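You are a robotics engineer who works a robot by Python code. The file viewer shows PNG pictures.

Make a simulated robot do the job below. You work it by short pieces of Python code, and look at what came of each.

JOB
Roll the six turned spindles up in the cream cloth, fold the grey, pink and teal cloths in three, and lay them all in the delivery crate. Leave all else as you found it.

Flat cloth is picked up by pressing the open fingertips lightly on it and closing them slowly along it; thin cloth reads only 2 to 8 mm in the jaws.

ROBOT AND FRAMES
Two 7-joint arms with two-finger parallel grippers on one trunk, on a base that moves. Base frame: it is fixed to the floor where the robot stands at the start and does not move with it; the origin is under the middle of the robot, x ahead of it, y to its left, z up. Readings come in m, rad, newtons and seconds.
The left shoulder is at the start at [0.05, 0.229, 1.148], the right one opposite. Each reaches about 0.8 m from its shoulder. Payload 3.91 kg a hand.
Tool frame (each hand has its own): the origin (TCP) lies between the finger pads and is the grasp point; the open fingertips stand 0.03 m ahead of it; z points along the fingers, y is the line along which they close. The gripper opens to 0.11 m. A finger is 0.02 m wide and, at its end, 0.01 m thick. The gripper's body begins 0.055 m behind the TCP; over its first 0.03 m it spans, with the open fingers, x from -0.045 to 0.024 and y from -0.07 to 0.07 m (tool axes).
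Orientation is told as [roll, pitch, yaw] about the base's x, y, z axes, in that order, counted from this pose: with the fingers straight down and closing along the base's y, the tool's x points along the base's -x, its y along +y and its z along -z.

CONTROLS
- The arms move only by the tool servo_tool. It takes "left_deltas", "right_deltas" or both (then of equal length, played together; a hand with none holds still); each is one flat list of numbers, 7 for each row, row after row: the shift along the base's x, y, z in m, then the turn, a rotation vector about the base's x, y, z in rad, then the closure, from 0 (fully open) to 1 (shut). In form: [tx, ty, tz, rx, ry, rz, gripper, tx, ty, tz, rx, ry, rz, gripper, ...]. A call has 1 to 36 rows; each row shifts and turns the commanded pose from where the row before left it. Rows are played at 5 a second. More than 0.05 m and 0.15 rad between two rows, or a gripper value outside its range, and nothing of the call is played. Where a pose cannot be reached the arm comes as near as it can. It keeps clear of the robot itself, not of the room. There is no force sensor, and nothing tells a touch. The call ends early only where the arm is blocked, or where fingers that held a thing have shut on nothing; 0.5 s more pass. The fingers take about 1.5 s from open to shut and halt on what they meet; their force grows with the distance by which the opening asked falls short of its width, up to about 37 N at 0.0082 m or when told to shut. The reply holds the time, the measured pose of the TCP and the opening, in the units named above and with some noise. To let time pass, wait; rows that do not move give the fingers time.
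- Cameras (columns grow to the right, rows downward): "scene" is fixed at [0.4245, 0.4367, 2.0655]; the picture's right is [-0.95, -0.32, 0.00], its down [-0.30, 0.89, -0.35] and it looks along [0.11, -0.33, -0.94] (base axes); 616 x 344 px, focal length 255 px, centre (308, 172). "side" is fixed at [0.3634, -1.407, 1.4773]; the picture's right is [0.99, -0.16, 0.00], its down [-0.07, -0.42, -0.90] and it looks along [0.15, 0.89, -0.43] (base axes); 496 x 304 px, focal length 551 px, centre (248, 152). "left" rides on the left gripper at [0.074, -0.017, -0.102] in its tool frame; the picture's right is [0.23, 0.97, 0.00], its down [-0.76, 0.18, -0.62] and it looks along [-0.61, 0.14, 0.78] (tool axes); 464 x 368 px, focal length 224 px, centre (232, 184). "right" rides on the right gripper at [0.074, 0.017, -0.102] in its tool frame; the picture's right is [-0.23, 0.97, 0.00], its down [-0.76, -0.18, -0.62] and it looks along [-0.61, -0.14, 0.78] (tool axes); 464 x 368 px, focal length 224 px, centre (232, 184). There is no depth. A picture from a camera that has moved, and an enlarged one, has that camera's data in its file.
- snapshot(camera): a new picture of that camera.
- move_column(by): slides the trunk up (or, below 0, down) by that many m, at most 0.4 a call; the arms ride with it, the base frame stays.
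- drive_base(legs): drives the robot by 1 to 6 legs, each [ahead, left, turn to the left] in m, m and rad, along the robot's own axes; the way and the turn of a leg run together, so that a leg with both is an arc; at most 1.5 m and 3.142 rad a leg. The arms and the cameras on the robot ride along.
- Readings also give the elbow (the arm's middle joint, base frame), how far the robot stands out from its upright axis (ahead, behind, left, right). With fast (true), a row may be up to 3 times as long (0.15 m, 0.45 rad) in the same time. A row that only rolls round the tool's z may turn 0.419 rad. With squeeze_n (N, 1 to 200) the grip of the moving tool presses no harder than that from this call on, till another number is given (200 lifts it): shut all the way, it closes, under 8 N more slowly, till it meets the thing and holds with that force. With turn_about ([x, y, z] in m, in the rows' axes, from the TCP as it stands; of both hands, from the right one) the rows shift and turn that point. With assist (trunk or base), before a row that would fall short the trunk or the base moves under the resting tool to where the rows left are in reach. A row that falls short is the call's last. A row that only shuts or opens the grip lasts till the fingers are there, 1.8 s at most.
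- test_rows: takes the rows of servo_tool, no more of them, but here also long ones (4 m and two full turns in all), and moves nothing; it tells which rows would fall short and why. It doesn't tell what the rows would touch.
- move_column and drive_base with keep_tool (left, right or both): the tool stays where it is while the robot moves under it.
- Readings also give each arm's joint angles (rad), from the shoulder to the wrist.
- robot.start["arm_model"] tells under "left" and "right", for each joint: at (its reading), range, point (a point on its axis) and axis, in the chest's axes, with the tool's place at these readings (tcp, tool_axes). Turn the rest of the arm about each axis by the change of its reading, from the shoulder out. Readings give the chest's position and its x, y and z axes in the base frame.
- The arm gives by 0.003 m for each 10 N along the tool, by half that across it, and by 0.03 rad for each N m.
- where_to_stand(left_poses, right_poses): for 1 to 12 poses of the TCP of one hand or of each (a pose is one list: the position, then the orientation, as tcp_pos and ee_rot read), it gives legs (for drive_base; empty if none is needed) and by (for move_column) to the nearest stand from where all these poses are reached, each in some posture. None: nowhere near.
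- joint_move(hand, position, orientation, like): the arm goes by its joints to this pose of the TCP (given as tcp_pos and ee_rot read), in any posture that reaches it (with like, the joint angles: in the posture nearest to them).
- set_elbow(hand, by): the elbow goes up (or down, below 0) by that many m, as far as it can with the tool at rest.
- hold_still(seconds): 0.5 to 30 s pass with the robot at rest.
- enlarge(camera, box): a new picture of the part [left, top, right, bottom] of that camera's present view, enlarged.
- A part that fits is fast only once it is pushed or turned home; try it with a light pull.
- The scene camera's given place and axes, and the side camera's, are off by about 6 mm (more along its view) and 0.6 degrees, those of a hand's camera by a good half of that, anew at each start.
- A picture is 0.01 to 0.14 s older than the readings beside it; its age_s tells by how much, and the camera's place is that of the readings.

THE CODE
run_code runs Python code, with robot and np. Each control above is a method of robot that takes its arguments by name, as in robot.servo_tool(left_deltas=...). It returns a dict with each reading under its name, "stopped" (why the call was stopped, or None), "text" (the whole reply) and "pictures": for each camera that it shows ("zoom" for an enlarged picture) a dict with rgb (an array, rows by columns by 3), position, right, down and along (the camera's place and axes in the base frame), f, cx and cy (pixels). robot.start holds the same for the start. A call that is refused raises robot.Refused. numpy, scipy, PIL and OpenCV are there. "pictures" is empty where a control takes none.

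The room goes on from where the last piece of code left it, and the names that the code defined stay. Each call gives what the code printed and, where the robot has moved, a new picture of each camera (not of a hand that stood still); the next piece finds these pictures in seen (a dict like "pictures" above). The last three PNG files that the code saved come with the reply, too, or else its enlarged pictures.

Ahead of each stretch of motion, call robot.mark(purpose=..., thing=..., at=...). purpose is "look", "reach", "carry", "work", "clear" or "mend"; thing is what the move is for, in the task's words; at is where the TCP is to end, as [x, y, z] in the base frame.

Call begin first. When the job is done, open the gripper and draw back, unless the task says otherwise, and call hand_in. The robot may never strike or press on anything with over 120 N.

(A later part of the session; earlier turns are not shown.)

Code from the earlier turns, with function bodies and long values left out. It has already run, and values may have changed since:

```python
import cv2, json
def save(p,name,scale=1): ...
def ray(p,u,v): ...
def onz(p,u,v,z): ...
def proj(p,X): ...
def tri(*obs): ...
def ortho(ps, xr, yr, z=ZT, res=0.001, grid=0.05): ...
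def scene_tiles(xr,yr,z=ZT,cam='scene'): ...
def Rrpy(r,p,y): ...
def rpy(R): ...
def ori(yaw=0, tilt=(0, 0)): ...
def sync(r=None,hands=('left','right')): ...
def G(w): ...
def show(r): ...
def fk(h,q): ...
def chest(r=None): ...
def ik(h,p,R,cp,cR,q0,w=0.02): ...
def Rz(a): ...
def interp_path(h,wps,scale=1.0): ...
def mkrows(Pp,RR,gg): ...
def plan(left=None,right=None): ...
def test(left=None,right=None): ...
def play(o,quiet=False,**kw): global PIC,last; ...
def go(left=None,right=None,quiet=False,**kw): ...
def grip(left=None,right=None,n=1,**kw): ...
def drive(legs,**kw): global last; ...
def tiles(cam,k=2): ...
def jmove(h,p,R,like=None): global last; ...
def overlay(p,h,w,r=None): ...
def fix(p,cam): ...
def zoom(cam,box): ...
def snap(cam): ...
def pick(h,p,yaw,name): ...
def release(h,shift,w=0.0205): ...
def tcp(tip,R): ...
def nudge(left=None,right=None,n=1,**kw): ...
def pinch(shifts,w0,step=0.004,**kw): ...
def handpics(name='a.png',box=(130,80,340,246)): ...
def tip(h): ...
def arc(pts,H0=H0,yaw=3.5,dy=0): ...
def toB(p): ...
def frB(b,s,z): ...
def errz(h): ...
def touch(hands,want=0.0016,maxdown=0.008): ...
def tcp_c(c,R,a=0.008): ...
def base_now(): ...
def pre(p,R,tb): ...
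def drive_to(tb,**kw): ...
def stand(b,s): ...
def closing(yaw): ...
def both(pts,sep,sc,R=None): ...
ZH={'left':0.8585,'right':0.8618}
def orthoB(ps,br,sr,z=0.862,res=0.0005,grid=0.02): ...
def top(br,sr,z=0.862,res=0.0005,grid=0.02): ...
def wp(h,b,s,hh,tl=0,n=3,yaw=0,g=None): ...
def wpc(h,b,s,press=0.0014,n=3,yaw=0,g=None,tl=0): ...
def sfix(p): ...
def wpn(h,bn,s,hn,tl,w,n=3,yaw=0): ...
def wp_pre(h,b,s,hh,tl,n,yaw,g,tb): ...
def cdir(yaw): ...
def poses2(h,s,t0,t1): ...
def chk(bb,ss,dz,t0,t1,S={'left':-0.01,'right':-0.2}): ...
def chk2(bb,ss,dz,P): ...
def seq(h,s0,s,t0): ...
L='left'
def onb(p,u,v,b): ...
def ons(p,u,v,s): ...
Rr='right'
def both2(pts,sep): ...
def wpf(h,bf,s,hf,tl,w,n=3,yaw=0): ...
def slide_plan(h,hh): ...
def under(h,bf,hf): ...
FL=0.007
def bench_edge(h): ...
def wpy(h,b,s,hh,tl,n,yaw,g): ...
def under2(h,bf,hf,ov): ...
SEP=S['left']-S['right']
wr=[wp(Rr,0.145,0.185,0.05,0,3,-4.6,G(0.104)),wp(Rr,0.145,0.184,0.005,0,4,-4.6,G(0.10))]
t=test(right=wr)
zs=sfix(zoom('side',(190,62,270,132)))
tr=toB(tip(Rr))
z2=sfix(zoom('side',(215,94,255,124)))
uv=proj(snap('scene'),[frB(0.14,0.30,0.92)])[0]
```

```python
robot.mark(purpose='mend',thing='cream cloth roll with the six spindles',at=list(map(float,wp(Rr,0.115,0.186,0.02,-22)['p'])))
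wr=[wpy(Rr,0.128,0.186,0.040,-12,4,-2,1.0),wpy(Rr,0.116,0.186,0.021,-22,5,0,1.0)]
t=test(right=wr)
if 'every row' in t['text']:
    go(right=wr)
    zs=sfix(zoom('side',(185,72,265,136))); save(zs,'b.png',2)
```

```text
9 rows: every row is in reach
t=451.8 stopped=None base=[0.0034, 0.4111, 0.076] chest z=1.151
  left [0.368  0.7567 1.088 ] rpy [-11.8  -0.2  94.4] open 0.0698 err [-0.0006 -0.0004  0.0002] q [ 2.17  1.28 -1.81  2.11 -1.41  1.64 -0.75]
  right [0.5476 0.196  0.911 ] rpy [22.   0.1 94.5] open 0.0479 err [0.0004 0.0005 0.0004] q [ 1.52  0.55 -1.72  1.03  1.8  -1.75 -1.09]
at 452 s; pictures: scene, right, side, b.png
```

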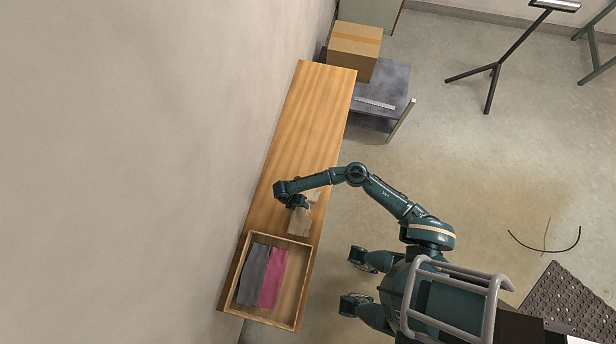

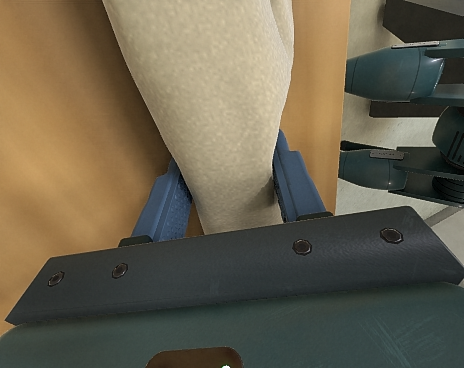

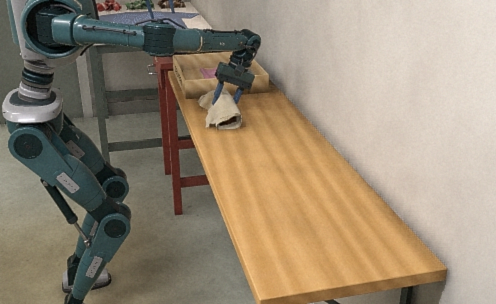

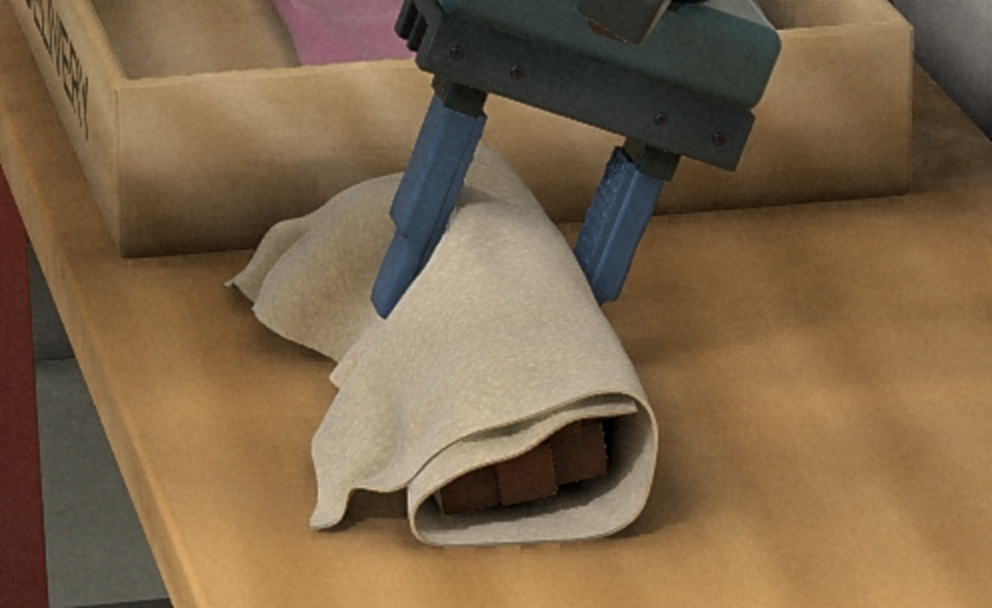

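```python
go(right=[wpy(Rr,0.117,0.186,0.0165,-21,3,0,1.0)])
zs=sfix(zoom('side',(195,82,255,136))); save(zs,'a.png',2)
go(right=[wpy(Rr,0.117,0.186,0.017,-19,1,0,G(0.05)),wpy(Rr,0.116,0.186,0.020,-12,4,0,G(0.075)),wpy(Rr,0.114,0.186,0.028,-6,2,0,G(0.095)),wpy(Rr,0.112,0.18,0.075,0,3,0,G(0.10))])
zs=sfix(zoom('side',(195,82,255,136))); save(zs,'b.png',2)
save(orthoB(tiles('right'),(0.01,0.19),(0.08,0.34),z=ZH['right']+0.018,res=0.0003,grid=0.02),'c.png')
```

```text
t=453.1 stopped=None base=[0.0034, 0.4111, 0.076] chest z=1.151
  left [0.3677 0.7568 1.088 ] rpy [-11.8  -0.2  94.4] open 0.0698 err [-0.0009 -0.0003  0.0002] q [ 2.17  1.28 -1.81  2.11 -1.41  1.64 -0.75]
  right [0.5477 0.1965 0.9078] rpy [21.2  0.2 94.6] open 0.0364 err [-0.0001  0.0009  0.0015] q [ 1.52  0.56 -1.71  1.04  1.79 -1.73 -1.09]
t=455.7 stopped=None base=[0.0034, 0.4111, 0.076] chest z=1.150
  left [0.3679 0.7568 1.0881] rpy [-11.8  -0.2  94.4] open 0.0698 err [-0.0007 -0.0003  0.0003] q [ 2.17  1.28 -1.81  2.11 -1.41  1.64 -0.75]
  right [0.5322 0.1885 0.967 ] rpy [ 0.   0.  94.6] open 0.1012 err [-0.0003  0.0002  0.0002] q [ 1.65  0.84 -1.67  1.57  1.63 -1.53 -0.85]
at 456 s; pictures: scene, right, side, a.png, b.png, c.png
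```

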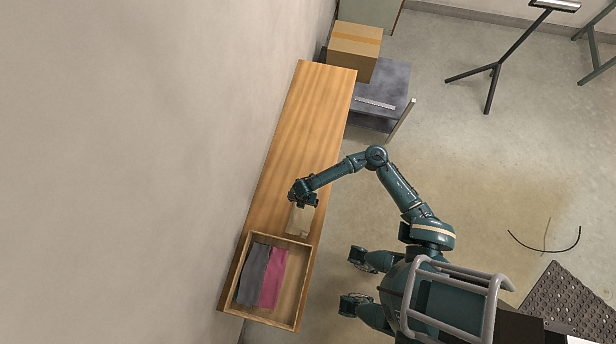

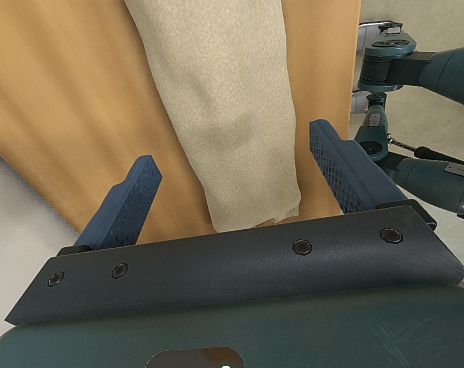

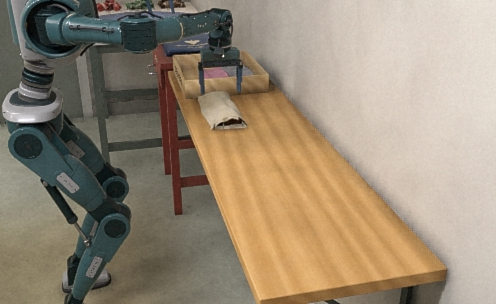

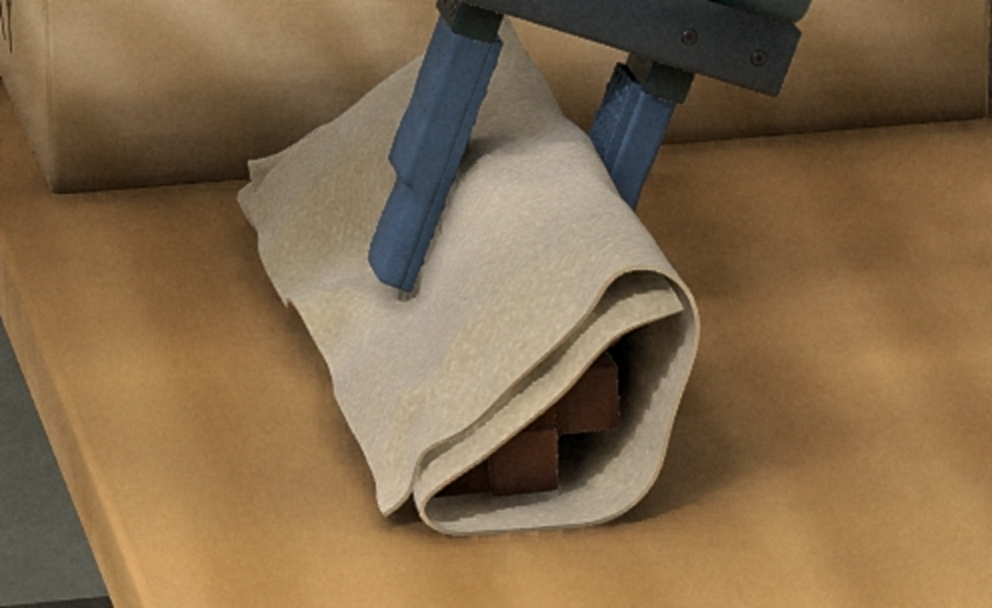

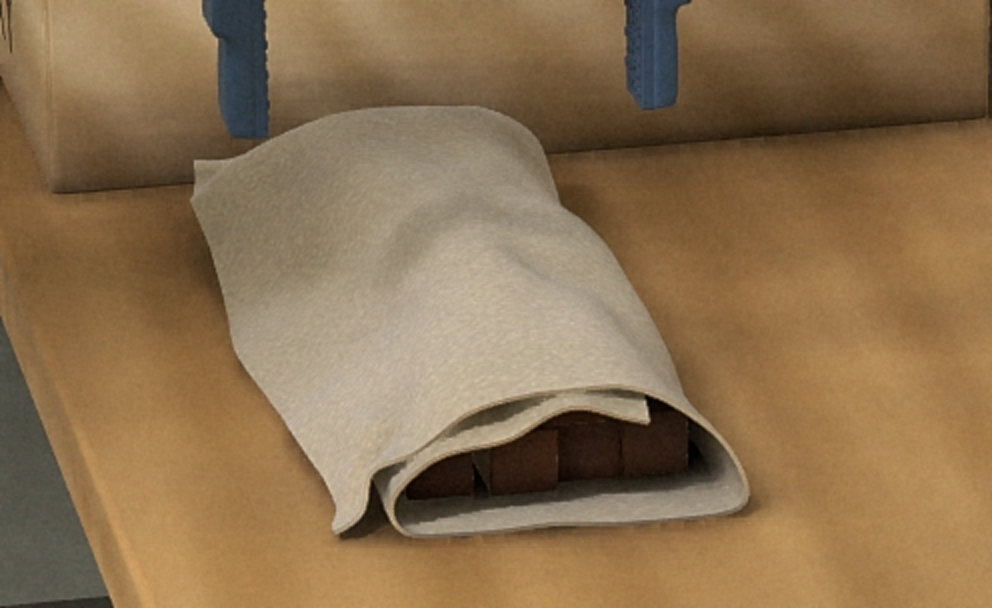

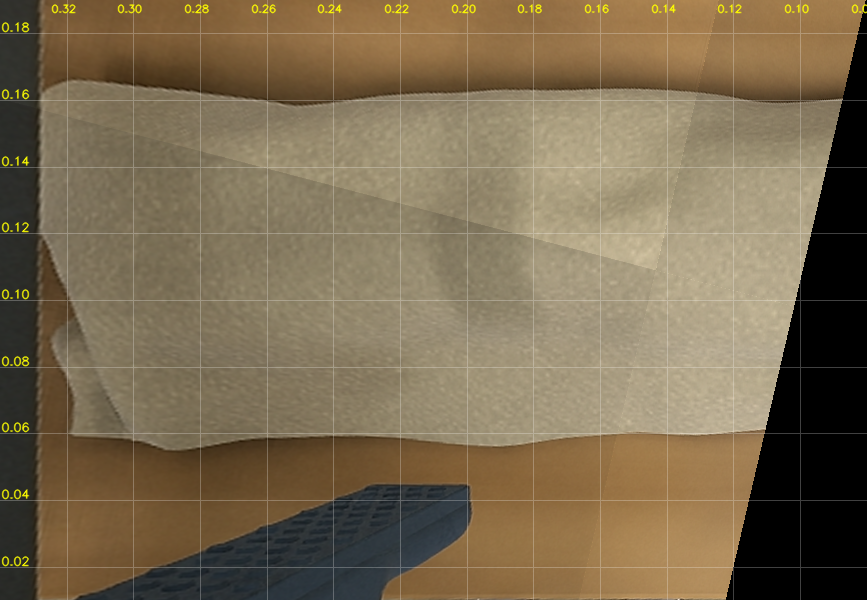

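```python
z2=sfix(zoom('side',(208,108,250,134))); im=z2['rgb'].astype(float); im=np.clip((im/255)**0.55*255,0,255).astype(np.uint8); save(im,'a.png',2)
uv=proj(snap('scene'),[frB(0.11,0.30,0.88)])[0]; save(zoom('scene',(uv[0]-25,uv[1]-14,uv[0]+25,uv[1]+14)),'c.png',1.5)
save(top((0.02,0.22),(0.0,0.36),z=0.885,res=0.0004),'b.png')
```

```text
at 456 s; pictures: a.png, c.png, b.png
```

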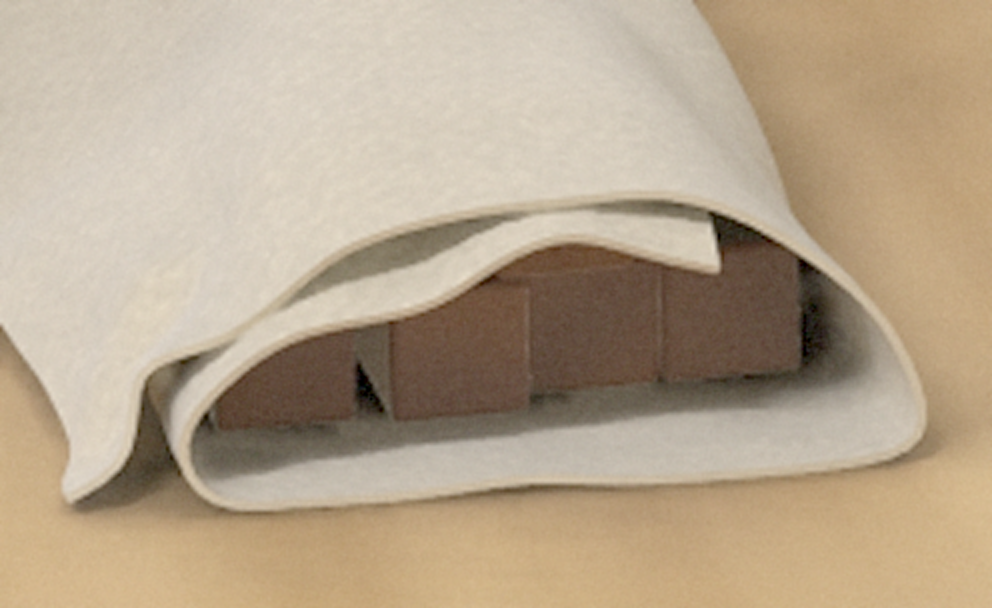

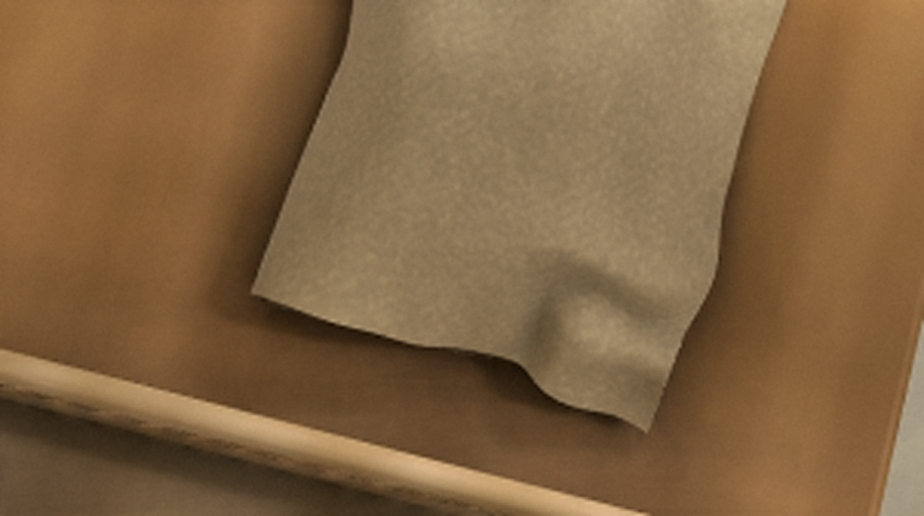

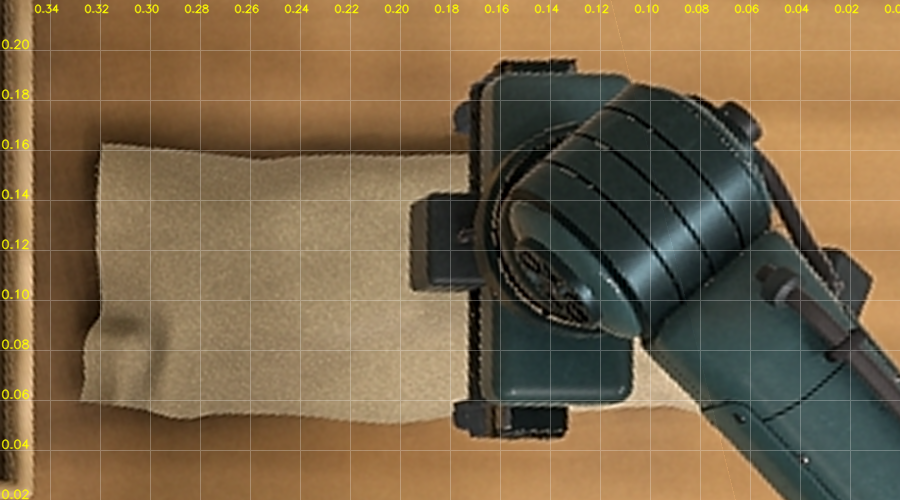

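```python
for nm,(u,v) in dict(A_n=(218,428),A_f=(356,417),B_n=(393,418),B_f=(528,410),C_n=(533,393),C_f=(658,381),D_f=(803,371),tube_n=(245,511),tube_f=(880,462)).items():
    print(nm,toB(onz(z2,u/2,v/2,0.8655 if nm[0]!='t' else 0.8645)).round(4))
import glob,os
fs=sorted(glob.glob('*.png'),key=os.path.getmtime); print(len(fs),fs[:80])
```

```text
A_n [0.0819 0.0853 0.8655]
A_f [0.0994 0.0848 0.8655]
B_n [0.1039 0.0833 0.8655]
B_f [0.121  0.0819 0.8655]
C_n [0.1228 0.0873 0.8655]
C_f [0.139  0.0875 0.8655]
D_f [0.1576 0.0864 0.8655]
tube_n [0.0805 0.0601 0.8645]
tube_f [0.1607 0.0569 0.8645]
5 ['o1.png', 'o2.png', 'a.png', 'c.png', 'b.png']
at 456 s; pictures: none, as the robot has not moved
```

```python
g=dict(globals()); L_=[]
for k,v in g.items():
    if isinstance(v,dict) and 'rgb' in v: L_.append((k,v['rgb']))
    elif isinstance(v,list) and v and isinstance(v[0],dict) and 'rgb' in v[0]: L_+= [(k+str(i),x['rgb']) for i,x in enumerate(v[:3])]
print([k for k,_ in L_])
th=[cv2.putText(cv2.resize(im,(280,190)).copy(),k,(3,18),0,0.6,(255,255,0),2) for k,im in L_]
th+= [np.zeros((190,280,3),np.uint8)]*(-len(th)%5)
save(np.vstack([np.hstack(th[i:i+5]) for i in range(0,len(th),5)]),'a.png')
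p0=robot.start['pictures']['scene']; save(cv2.resize(p0['rgb'][100:260,250:370],None,fx=6,fy=6,interpolation=cv2.INTER_CUBIC),'b.png')
```

```text
['p', 'z2', 'Z1', 'Z2', 'Z3', 'za', 'zb', 'zc', 'T00', 'T01', 'T02', 'zd', 'ze', 'zf', 'zg', 'zh', 'zi', 'a', 'ps', 'q', 'TR10', 'TR11', 'TR12', 'TL10', 'TL11', 'TL12', 'zz', 'TL20', 'TL21', 'TL22', 'TR20', 'TR21', 'TR22', 'zl', 'TL0', 'TL1', 'TL2', 'TR0', 'TR1', 'TR2', 'zr', 'zr0', 'TS0', 'TS1', 'zw', 'zw2', 'pl', 'pr', 'zs', 'zc_', 'p2', 'sc', 'zr2']
at 456 s; pictures: b.png
```

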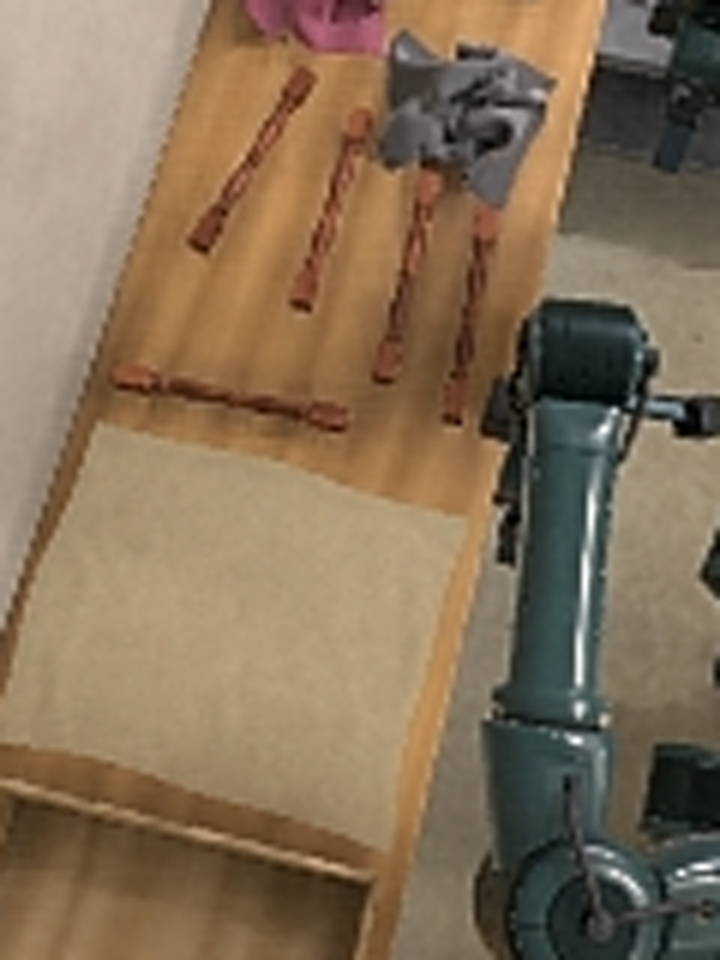

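```python
S={'left':0.270,'right':0.099}
robot.mark(purpose='reach',thing='cream cloth roll with the six spindles',at=list(map(float,wp(L,0.117,S[L],0.003)['p'])))
r=drive_to(stand(-0.375,0.355))
w={'left':[wp(L,0.07,0.46,0.16,6,5,0,G(0.10)),wp(L,0.111,0.275,0.075,0,6,0,G(0.11))],'right':[wp(Rr,0.115,S[Rr],0.07,0,5,0,G(0.11))]}
t=test(**w)
if 'every row' in t['text']:
    go(**w)
    save(np.hstack([orthoB(tiles('left'),(0.03,0.19),(0.19,0.34),z=ZH['left']+0.008,res=0.0003,grid=0.02),orthoB(tiles('right'),(0.03,0.19),(0.02,0.17),z=ZH['right']+0.008,res=0.0003,grid=0.02)]),'c.png')
    save(zoom('right',(150,20,350,180)),'a.png',2)
```

```text
t=457.4 stopped=None base=[0.0321, 0.3242, 0.081] chest z=1.151
  left [0.3966 0.6725 1.0881] rpy [-11.8  -0.2  94.7] open 0.0698 err [0. 0. 0.] q [ 2.17  1.28 -1.81  2.11 -1.41  1.64 -0.76]
  right [0.5623 0.1047 0.9667] rpy [ 0.  -0.1 94.8] open 0.1012 err [0. 0. 0.] q [ 1.65  0.84 -1.67  1.57  1.63 -1.53 -0.85]
12 rows: every row is in reach
t=461.0 stopped=None base=[0.0322, 0.3239, 0.081] chest z=1.150
  left [0.5235 0.2834 0.9639] rpy [ 0.   0.  94.5] open 0.1102 err [-0.0005  0.0004  0.0004] q [ 1.74 -0.08 -1.82  1.15 -1.31  1.41 -0.39]
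  right [0.542  0.1086 0.9619] rpy [-0.1  0.  94.8] open 0.1102 err [0.     0.0008 0.0001] q [ 1.65  0.88 -1.67  1.67  1.61 -1.52 -0.79]
at 461 s; pictures: scene, right, left, side, c.png, a.png
```

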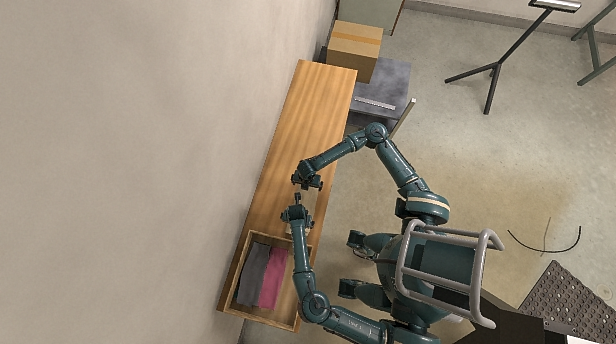

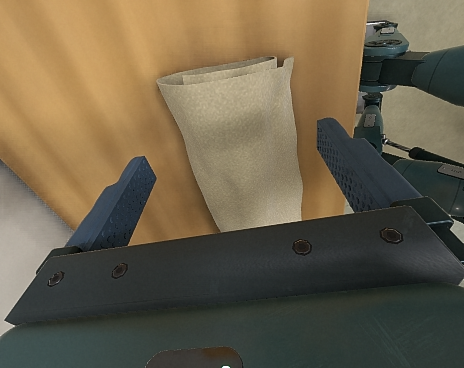

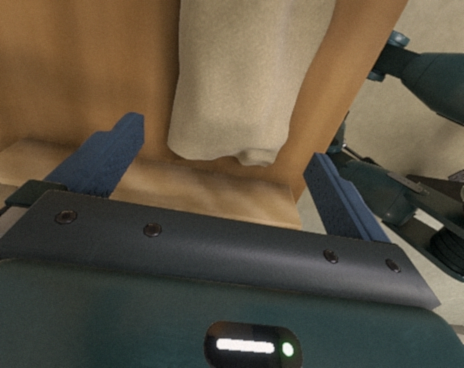

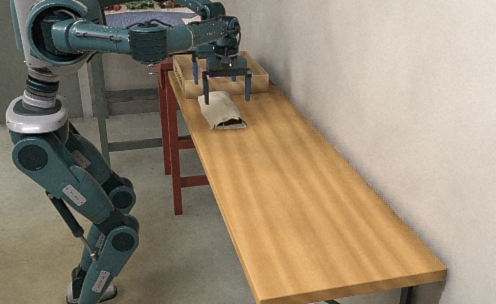

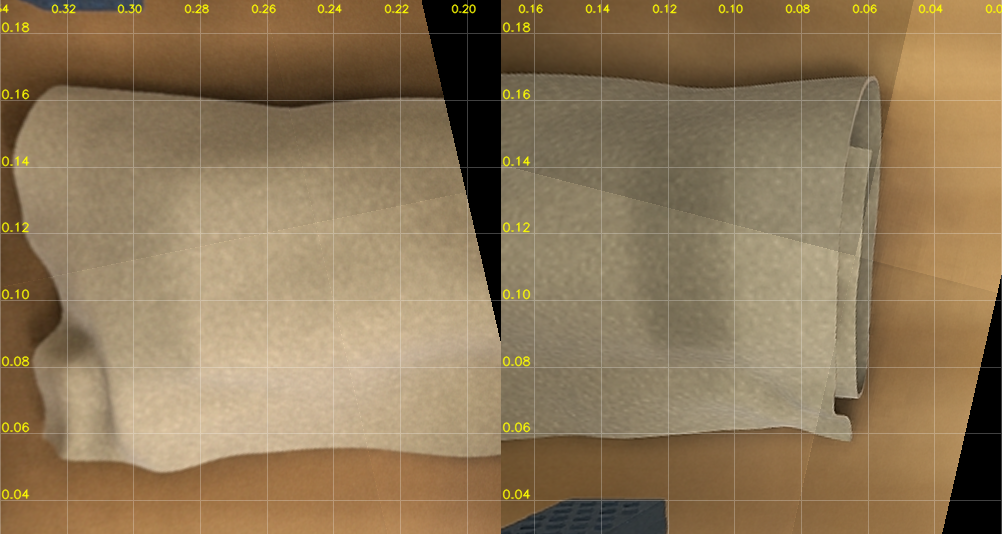

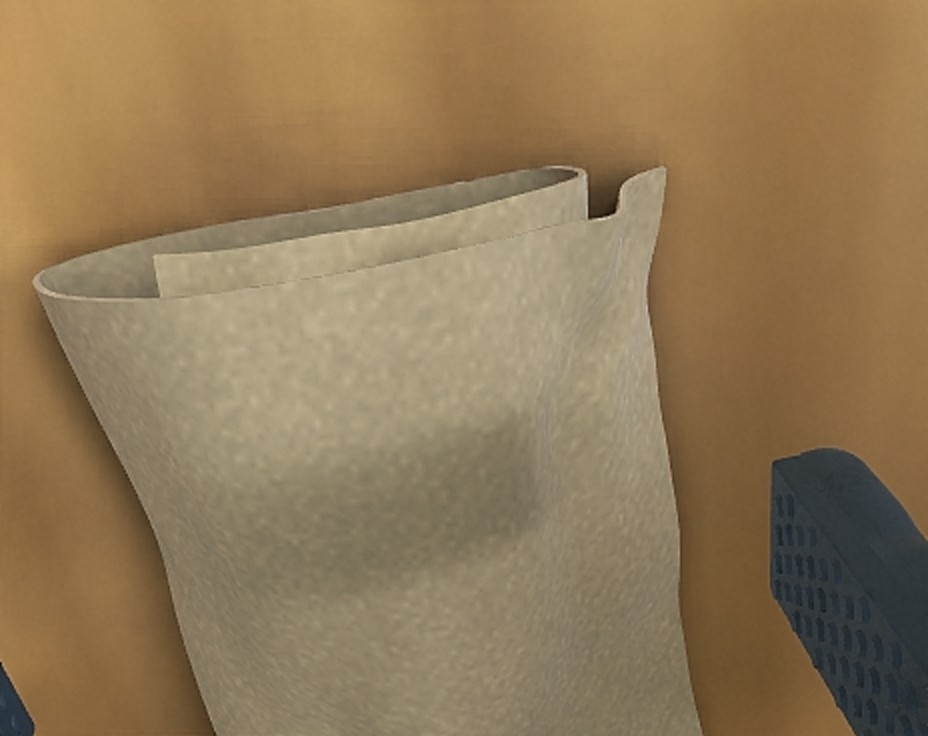

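```python
w={'left':[wp(L,0.108,S[L],0.035,0,3,0,G(0.11)),wp(L,0.108,S[L],0.003,0,3,0,G(0.11)),wp(L,0.113,S[L],0.003,0,3,0,G(0.085))],
   'right':[wp(Rr,0.113,S[Rr],0.035,0,3,0,G(0.11)),wp(Rr,0.113,S[Rr],0.0035,0,3,0,G(0.11)),wp(Rr,0.117,S[Rr],0.0035,0,3,0,G(0.085))]}
t=test(**w)
if 'every row' in t['text']:
    go(**w,squeeze_n=28)
    grip(left=1.0,right=1.0,squeeze_n=28)
    save(np.hstack([snap('left')['rgb'],snap('right')['rgb']]),'a.png',1.5); zs=sfix(zoom('side',(190,82,260,136))); save(zs,'b.png',2)
```

```text
9 rows: every row is in reach
t=463.3 stopped=None base=[0.0322, 0.3239, 0.081] chest z=1.150
  left [0.5266 0.2792 0.8913] rpy [ 0.  -0.1 94.6] open 0.085 err [ 0.0002  0.0011 -0.0002] q [ 1.61 -0.12 -1.89  1.09 -1.38  1.31 -0.4 ]
  right [0.5436 0.1089 0.8958] rpy [ 0.   0.  94.9] open 0.085 err [-0.0004  0.0009  0.0005] q [ 1.52  0.86 -1.7   1.64  1.52 -1.4  -0.79]
t=464.3 stopped=None base=[0.0322, 0.3239, 0.081] chest z=1.150
  left [0.5266 0.2788 0.8912] rpy [-0.5 -0.1 94.7] open 0.0731 err [ 0.0002  0.0007 -0.0003] q [ 1.61 -0.12 -1.89  1.09 -1.39  1.3  -0.39]
  right [0.5434 0.109  0.8957] rpy [-0.1  0.1 94.8] open 0.0724 err [-0.0006  0.001   0.0004] q [ 1.52  0.86 -1.7   1.64  1.52 -1.4  -0.79]
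at 465 s; pictures: scene, right, left, side, a.png, b.png
```

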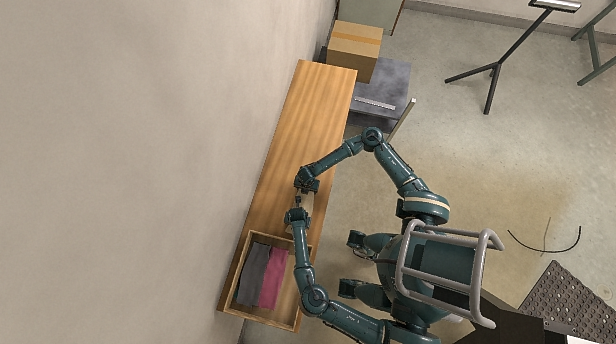

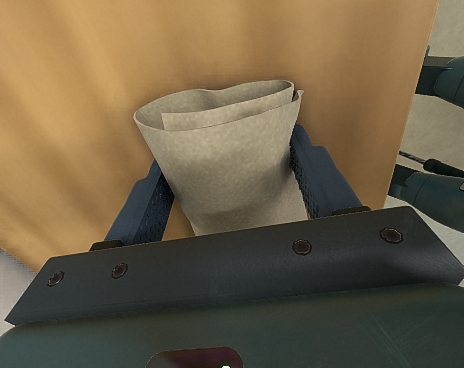

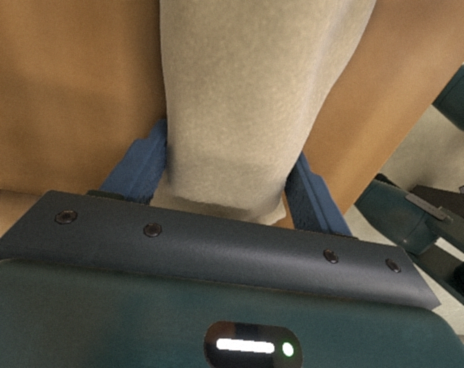

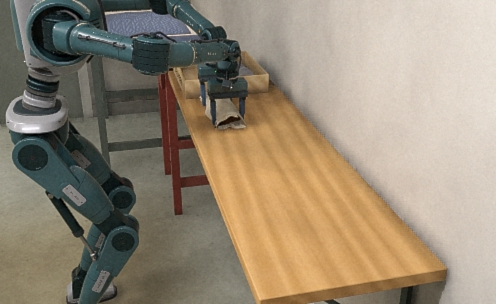

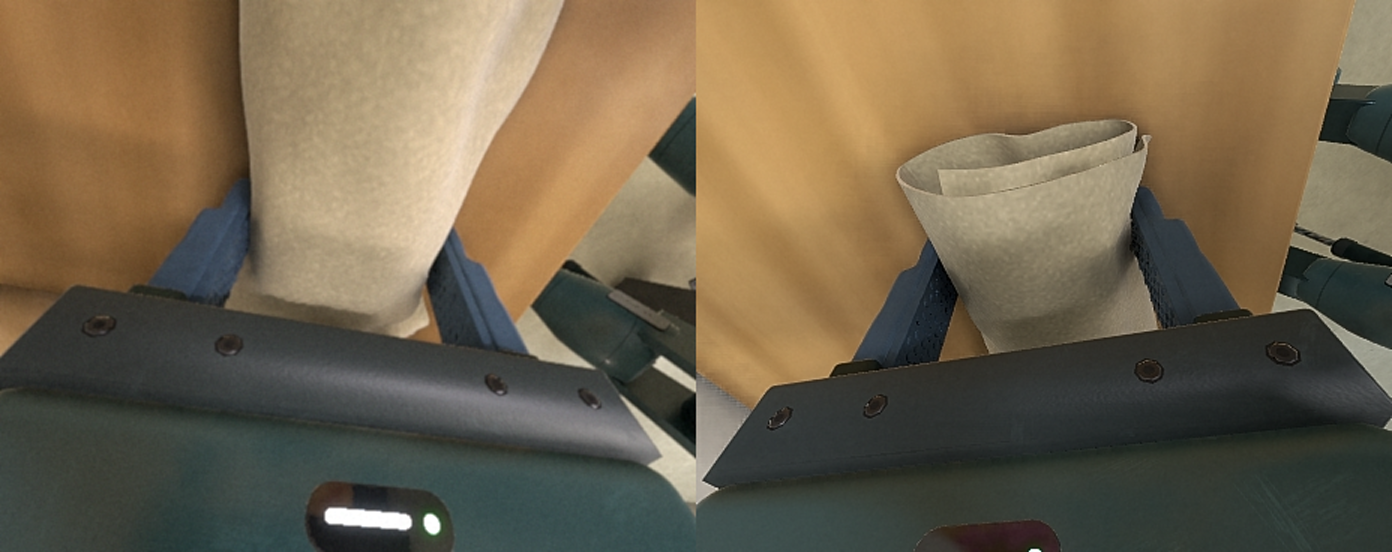

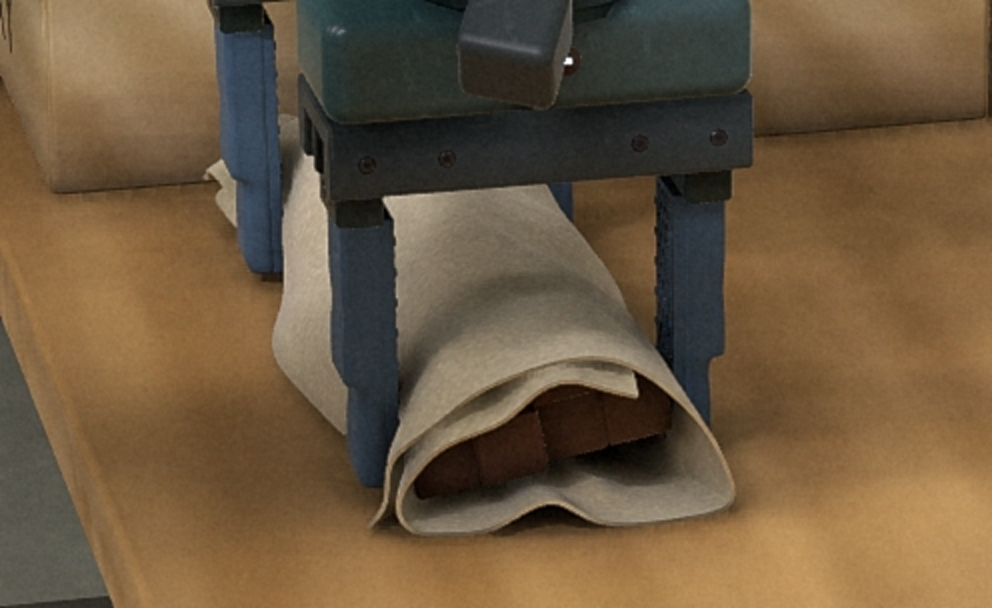

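```python
import inspect
z=zoom('side',(190,82,260,136)); save(z,'a.png',2)
pl=snap('left'); pr=snap('right')
save(np.hstack([pl['rgb'],pr['rgb']]),'b.png',2)
im=top((-0.02,0.38),(0.0,0.72),z=0.88)
save(im,'c.png')
```

```text
at 468 s; pictures: a.png, b.png, c.png
```

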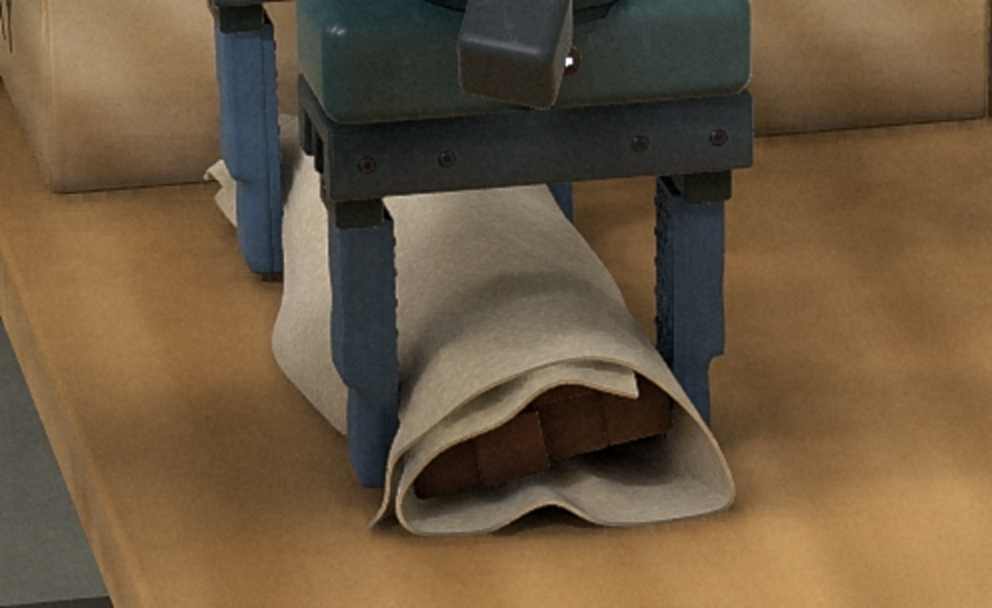

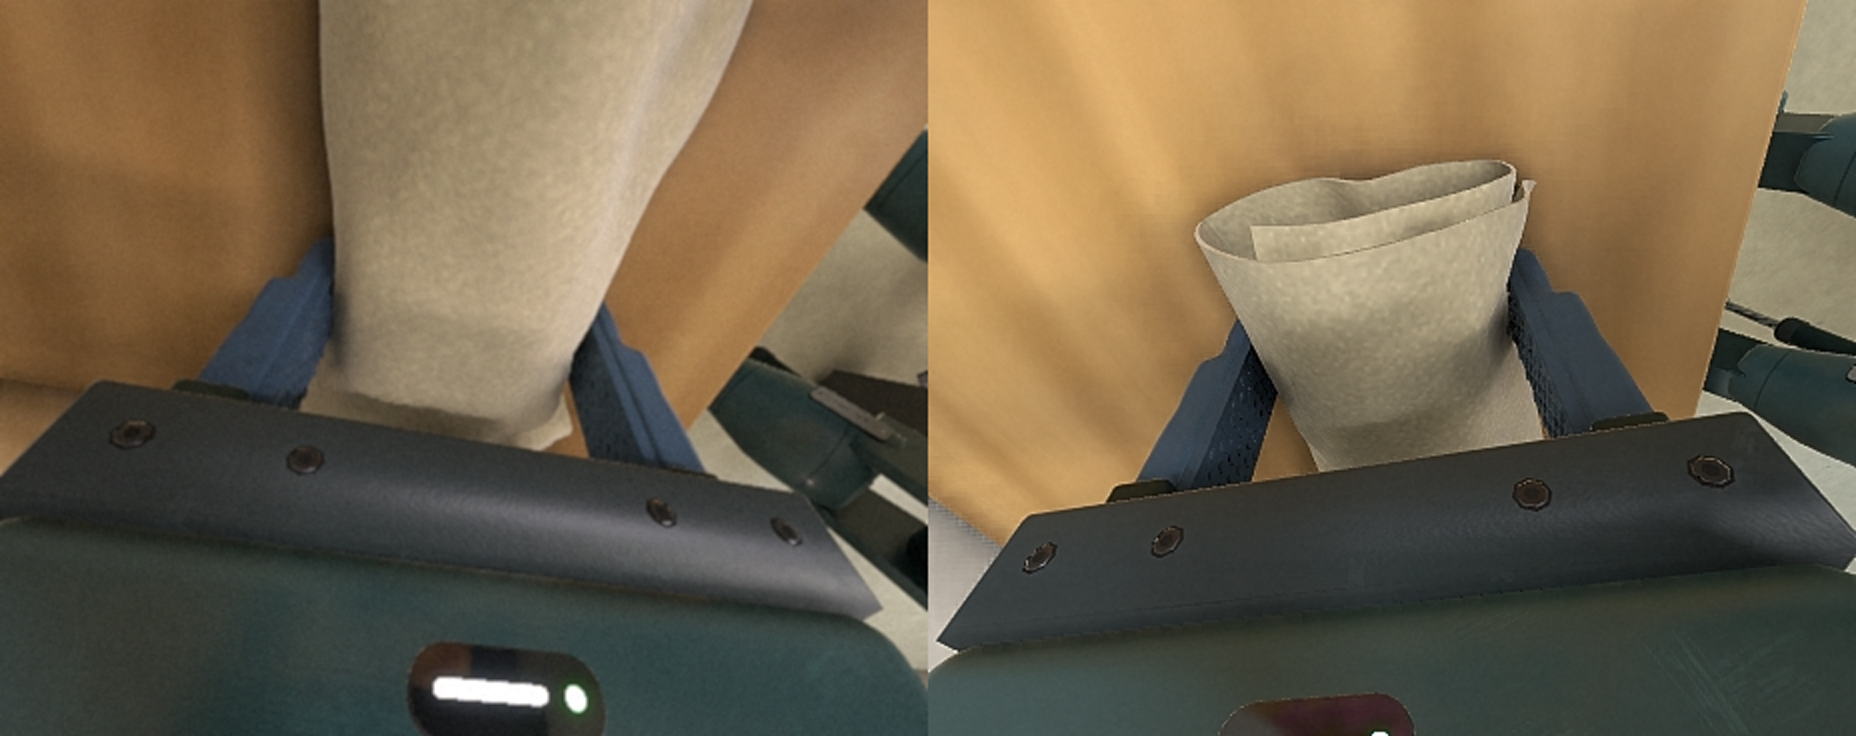

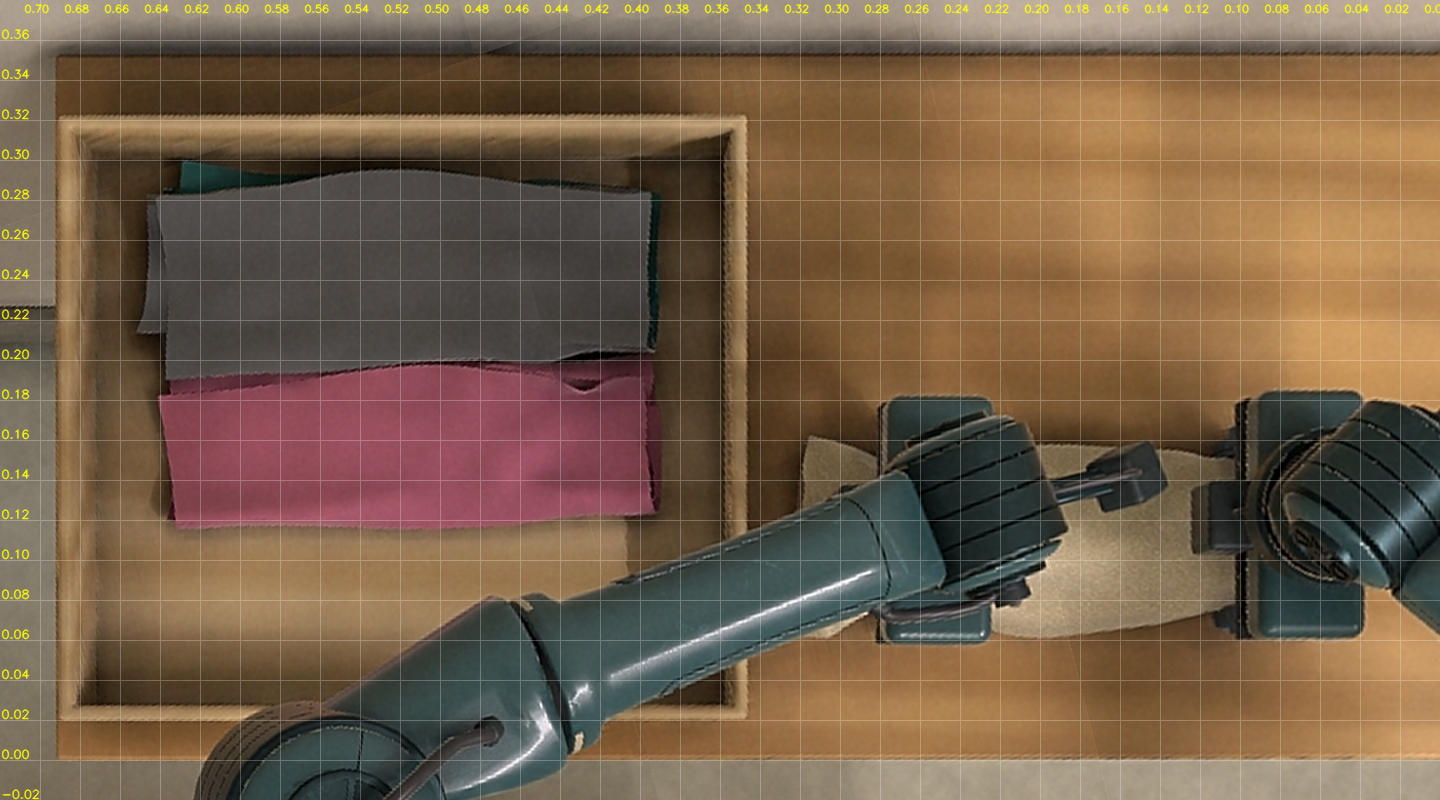

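```python
def tipB(h):
    t=tip(h); b,s=toB(t)[:2]; return np.round([b,s,t[2]-ZH[h]],4)
print(tipB('left'),tipB('right'))
p=frB(0.115,0.185,0.92)
robot.mark(purpose='carry',thing='cream roll with the six spindles',at=[float(v) for v in frB(0.088,0.595,ZH['left']+0.042)])
r=nudge(left=[0,0,0.03],right=[0,0,0.03],n=5,squeeze_n=28)
print(r['left_opening'],r['right_opening'])
z=zoom('side',(190,74,260,128)); save(z,'a.png',2)
r2=robot.hold_still(seconds=0.5) if False else None
handpics('b.png')
```

```text
[0.113 0.27  0.003] [0.117  0.099  0.0035]
t=469.6 stopped=None base=[0.0322, 0.3239, 0.081] chest z=1.147
  left [0.5249 0.2782 0.9219] rpy [-0.1 -0.2 94.7] open 0.0731 err [-0.0015  0.0001  0.0004] q [ 1.67 -0.1  -1.85  1.11 -1.35  1.36 -0.39]
  right [0.5412 0.1085 0.9245] rpy [ 0.4  0.1 95. ] open 0.0724 err [-0.0028  0.0005 -0.0008] q [ 1.6   0.87 -1.71  1.66  1.58 -1.46 -0.79]
0.0731 0.0724
at 470 s; pictures: scene, right, left, side, a.png, b.png
```

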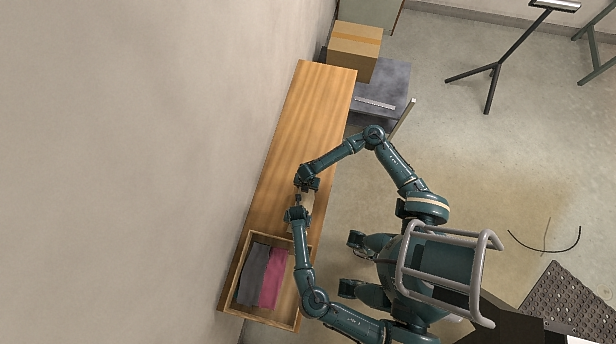

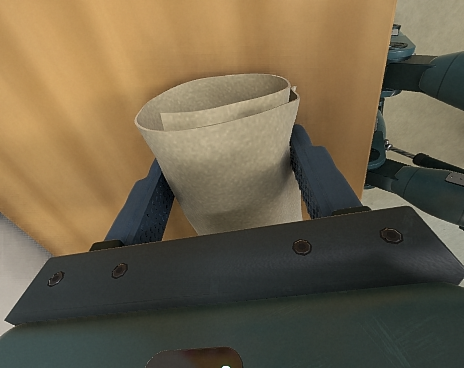

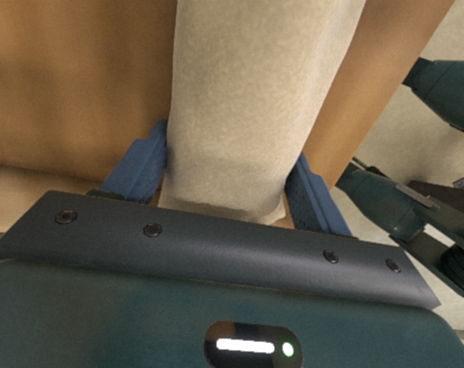

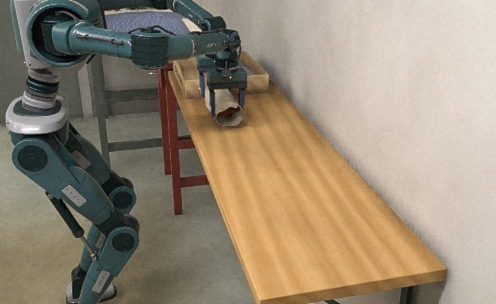

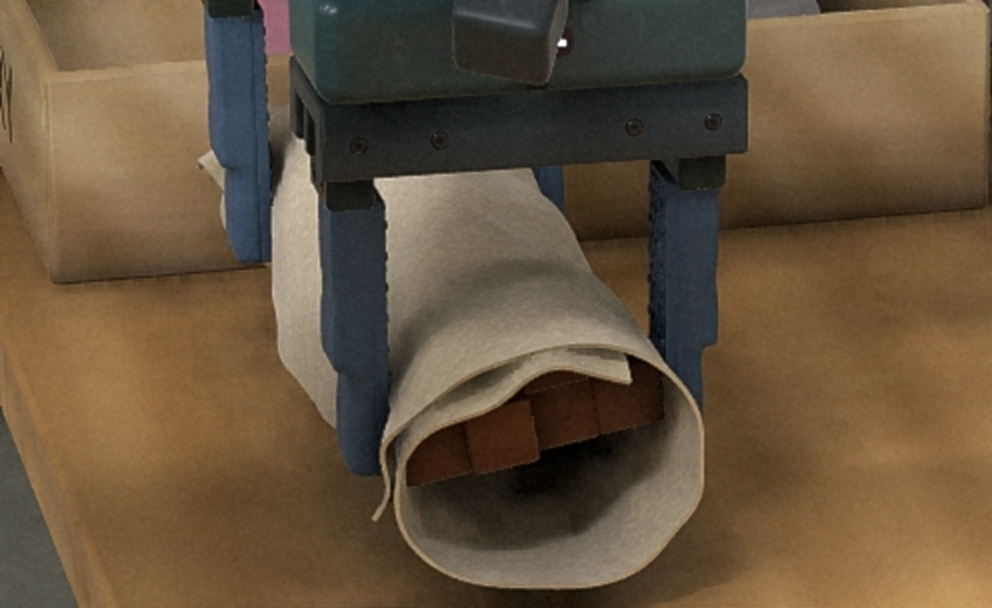

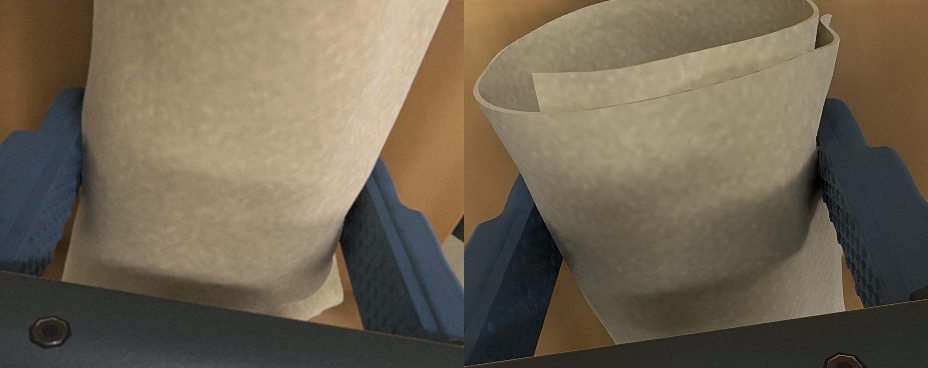

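```python
def both3(pts):
    w={'left':[],'right':[]}
    for b,hh,n,c in pts:
        w['left'].append(wp('left',b,c+SEP/2,hh,0,n))
        w['right'].append(wp('right',b+0.004,c-SEP/2,hh+0.0005,0,n))
    return w
print(SEP)
w=both3([(0.113,0.095,4,0.187),(0.111,0.122,3,0.225),(0.104,0.125,7,0.38),(0.099,0.120,5,0.49),(0.098,0.098,3,0.509),(0.097,0.055,4,0.509)])
t=test(**w)
w2=both3([(0.113,0.095,4,0.187),(0.111,0.122,3,0.225),(0.104,0.125,7,0.38),(0.099,0.120,5,0.49),(0.098,0.098,3,0.509),(0.097,0.055,4,0.509),(0.088,0.02,4,0.509),(0.088,0.013,2,0.509)])
t2=test(**w2)
o=plan(**w)
P=np.cumsum(o['left'][:,:3],0)+tip('left')
print(np.round([[*toB(p)[:2],p[2]-ZH['left']] for p in P],3))
```

```text
0.17850000000000002
26 rows: every row is in reach
32 rows: every row is in reach
[[0.113 0.271 0.044]
 [0.113 0.272 0.061]
 [0.113 0.274 0.08 ]
 [0.113 0.276 0.095]
 [0.113 0.284 0.107]
 [0.112 0.298 0.117]
 [0.111 0.314 0.122]
 [0.11  0.332 0.123]
 [0.109 0.352 0.124]
 [0.108 0.374 0.124]
 [0.107 0.398 0.125]
 [0.106 0.422 0.125]
 [0.105 0.446 0.125]
 [0.104 0.469 0.125]
 [0.103 0.493 0.125]
 [0.102 0.519 0.124]
 [0.101 0.544 0.123]
 [0.1   0.565 0.122]
 [0.099 0.579 0.12 ]
 [0.099 0.588 0.115]
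 [0.098 0.595 0.107]
 [0.098 0.598 0.098]
 [0.098 0.598 0.087]
 [0.097 0.598 0.074]
 [0.097 0.598 0.062]
 [0.097 0.598 0.055]]
at 470 s; pictures: scene, side
```

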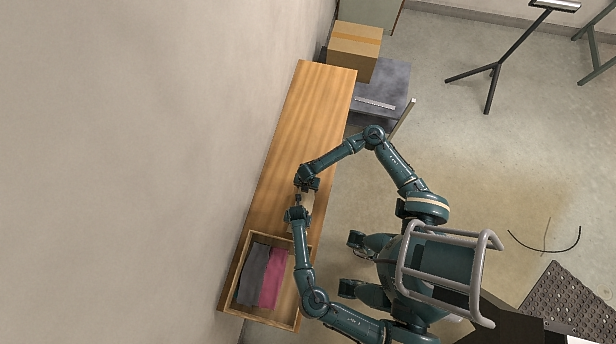

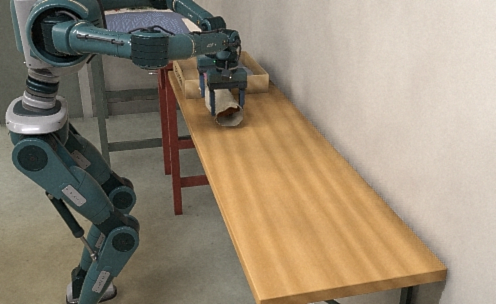

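```python
SEP=0.171
def same(pts):
    o=plan(left=[wp('left',b,c+SEP/2,hh,0,n) for b,hh,n,c in pts])
    o['right']=o['left'].copy(); o['right'][:,3:6]=0; o['left'][:,3:6]=0
    return o
o=same([(0.113,0.095,4,0.186),(0.111,0.124,3,0.222),(0.104,0.127,7,0.38),(0.099,0.122,5,0.49),(0.098,0.098,3,0.509),(0.097,0.06,4,0.509)])
t=robot.test_rows(left_deltas=o['left'].ravel().tolist(),right_deltas=o['right'].ravel().tolist()); print(t['text'])
print(o['left'][:,6].min(), o['left'][:,:3].sum(0))
if 'every row' in t['text']:
    r=play(o,squeeze_n=28)
    print(tipB('left'),tipB('right'))
    z=zoom('side',(165,25,285,105)); save(z,'a.png',2)
    handpics('b.png',box=(60,20,420,300))
    save(top((-0.02,0.38),(0.30,0.72),z=0.92),'c.png')
```

```text
every row is in reach
1.0 [-0.0417  0.3222  0.027 ]
t=475.8 stopped=None base=[0.0322, 0.3239, 0.081] chest z=1.150
  left [0.4845 0.6011 0.9487] rpy [-0.1 -0.2 94.7] open 0.0727 err [-0.0001  0.0008  0.0002] q [ 1.8   0.85 -1.91  1.75 -1.46  1.39 -0.7 ]
  right [0.5014 0.4308 0.9529] rpy [-0.2  0.  94.7] open 0.072 err [-0.0008  0.0006  0.0006] q [ 1.62  0.   -1.67  1.25  1.65 -1.49 -0.32]
[0.097  0.5945 0.06  ] [0.101  0.4235 0.0605]
at 477 s; pictures: scene, right, left, side, a.png, b.png, c.png
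```

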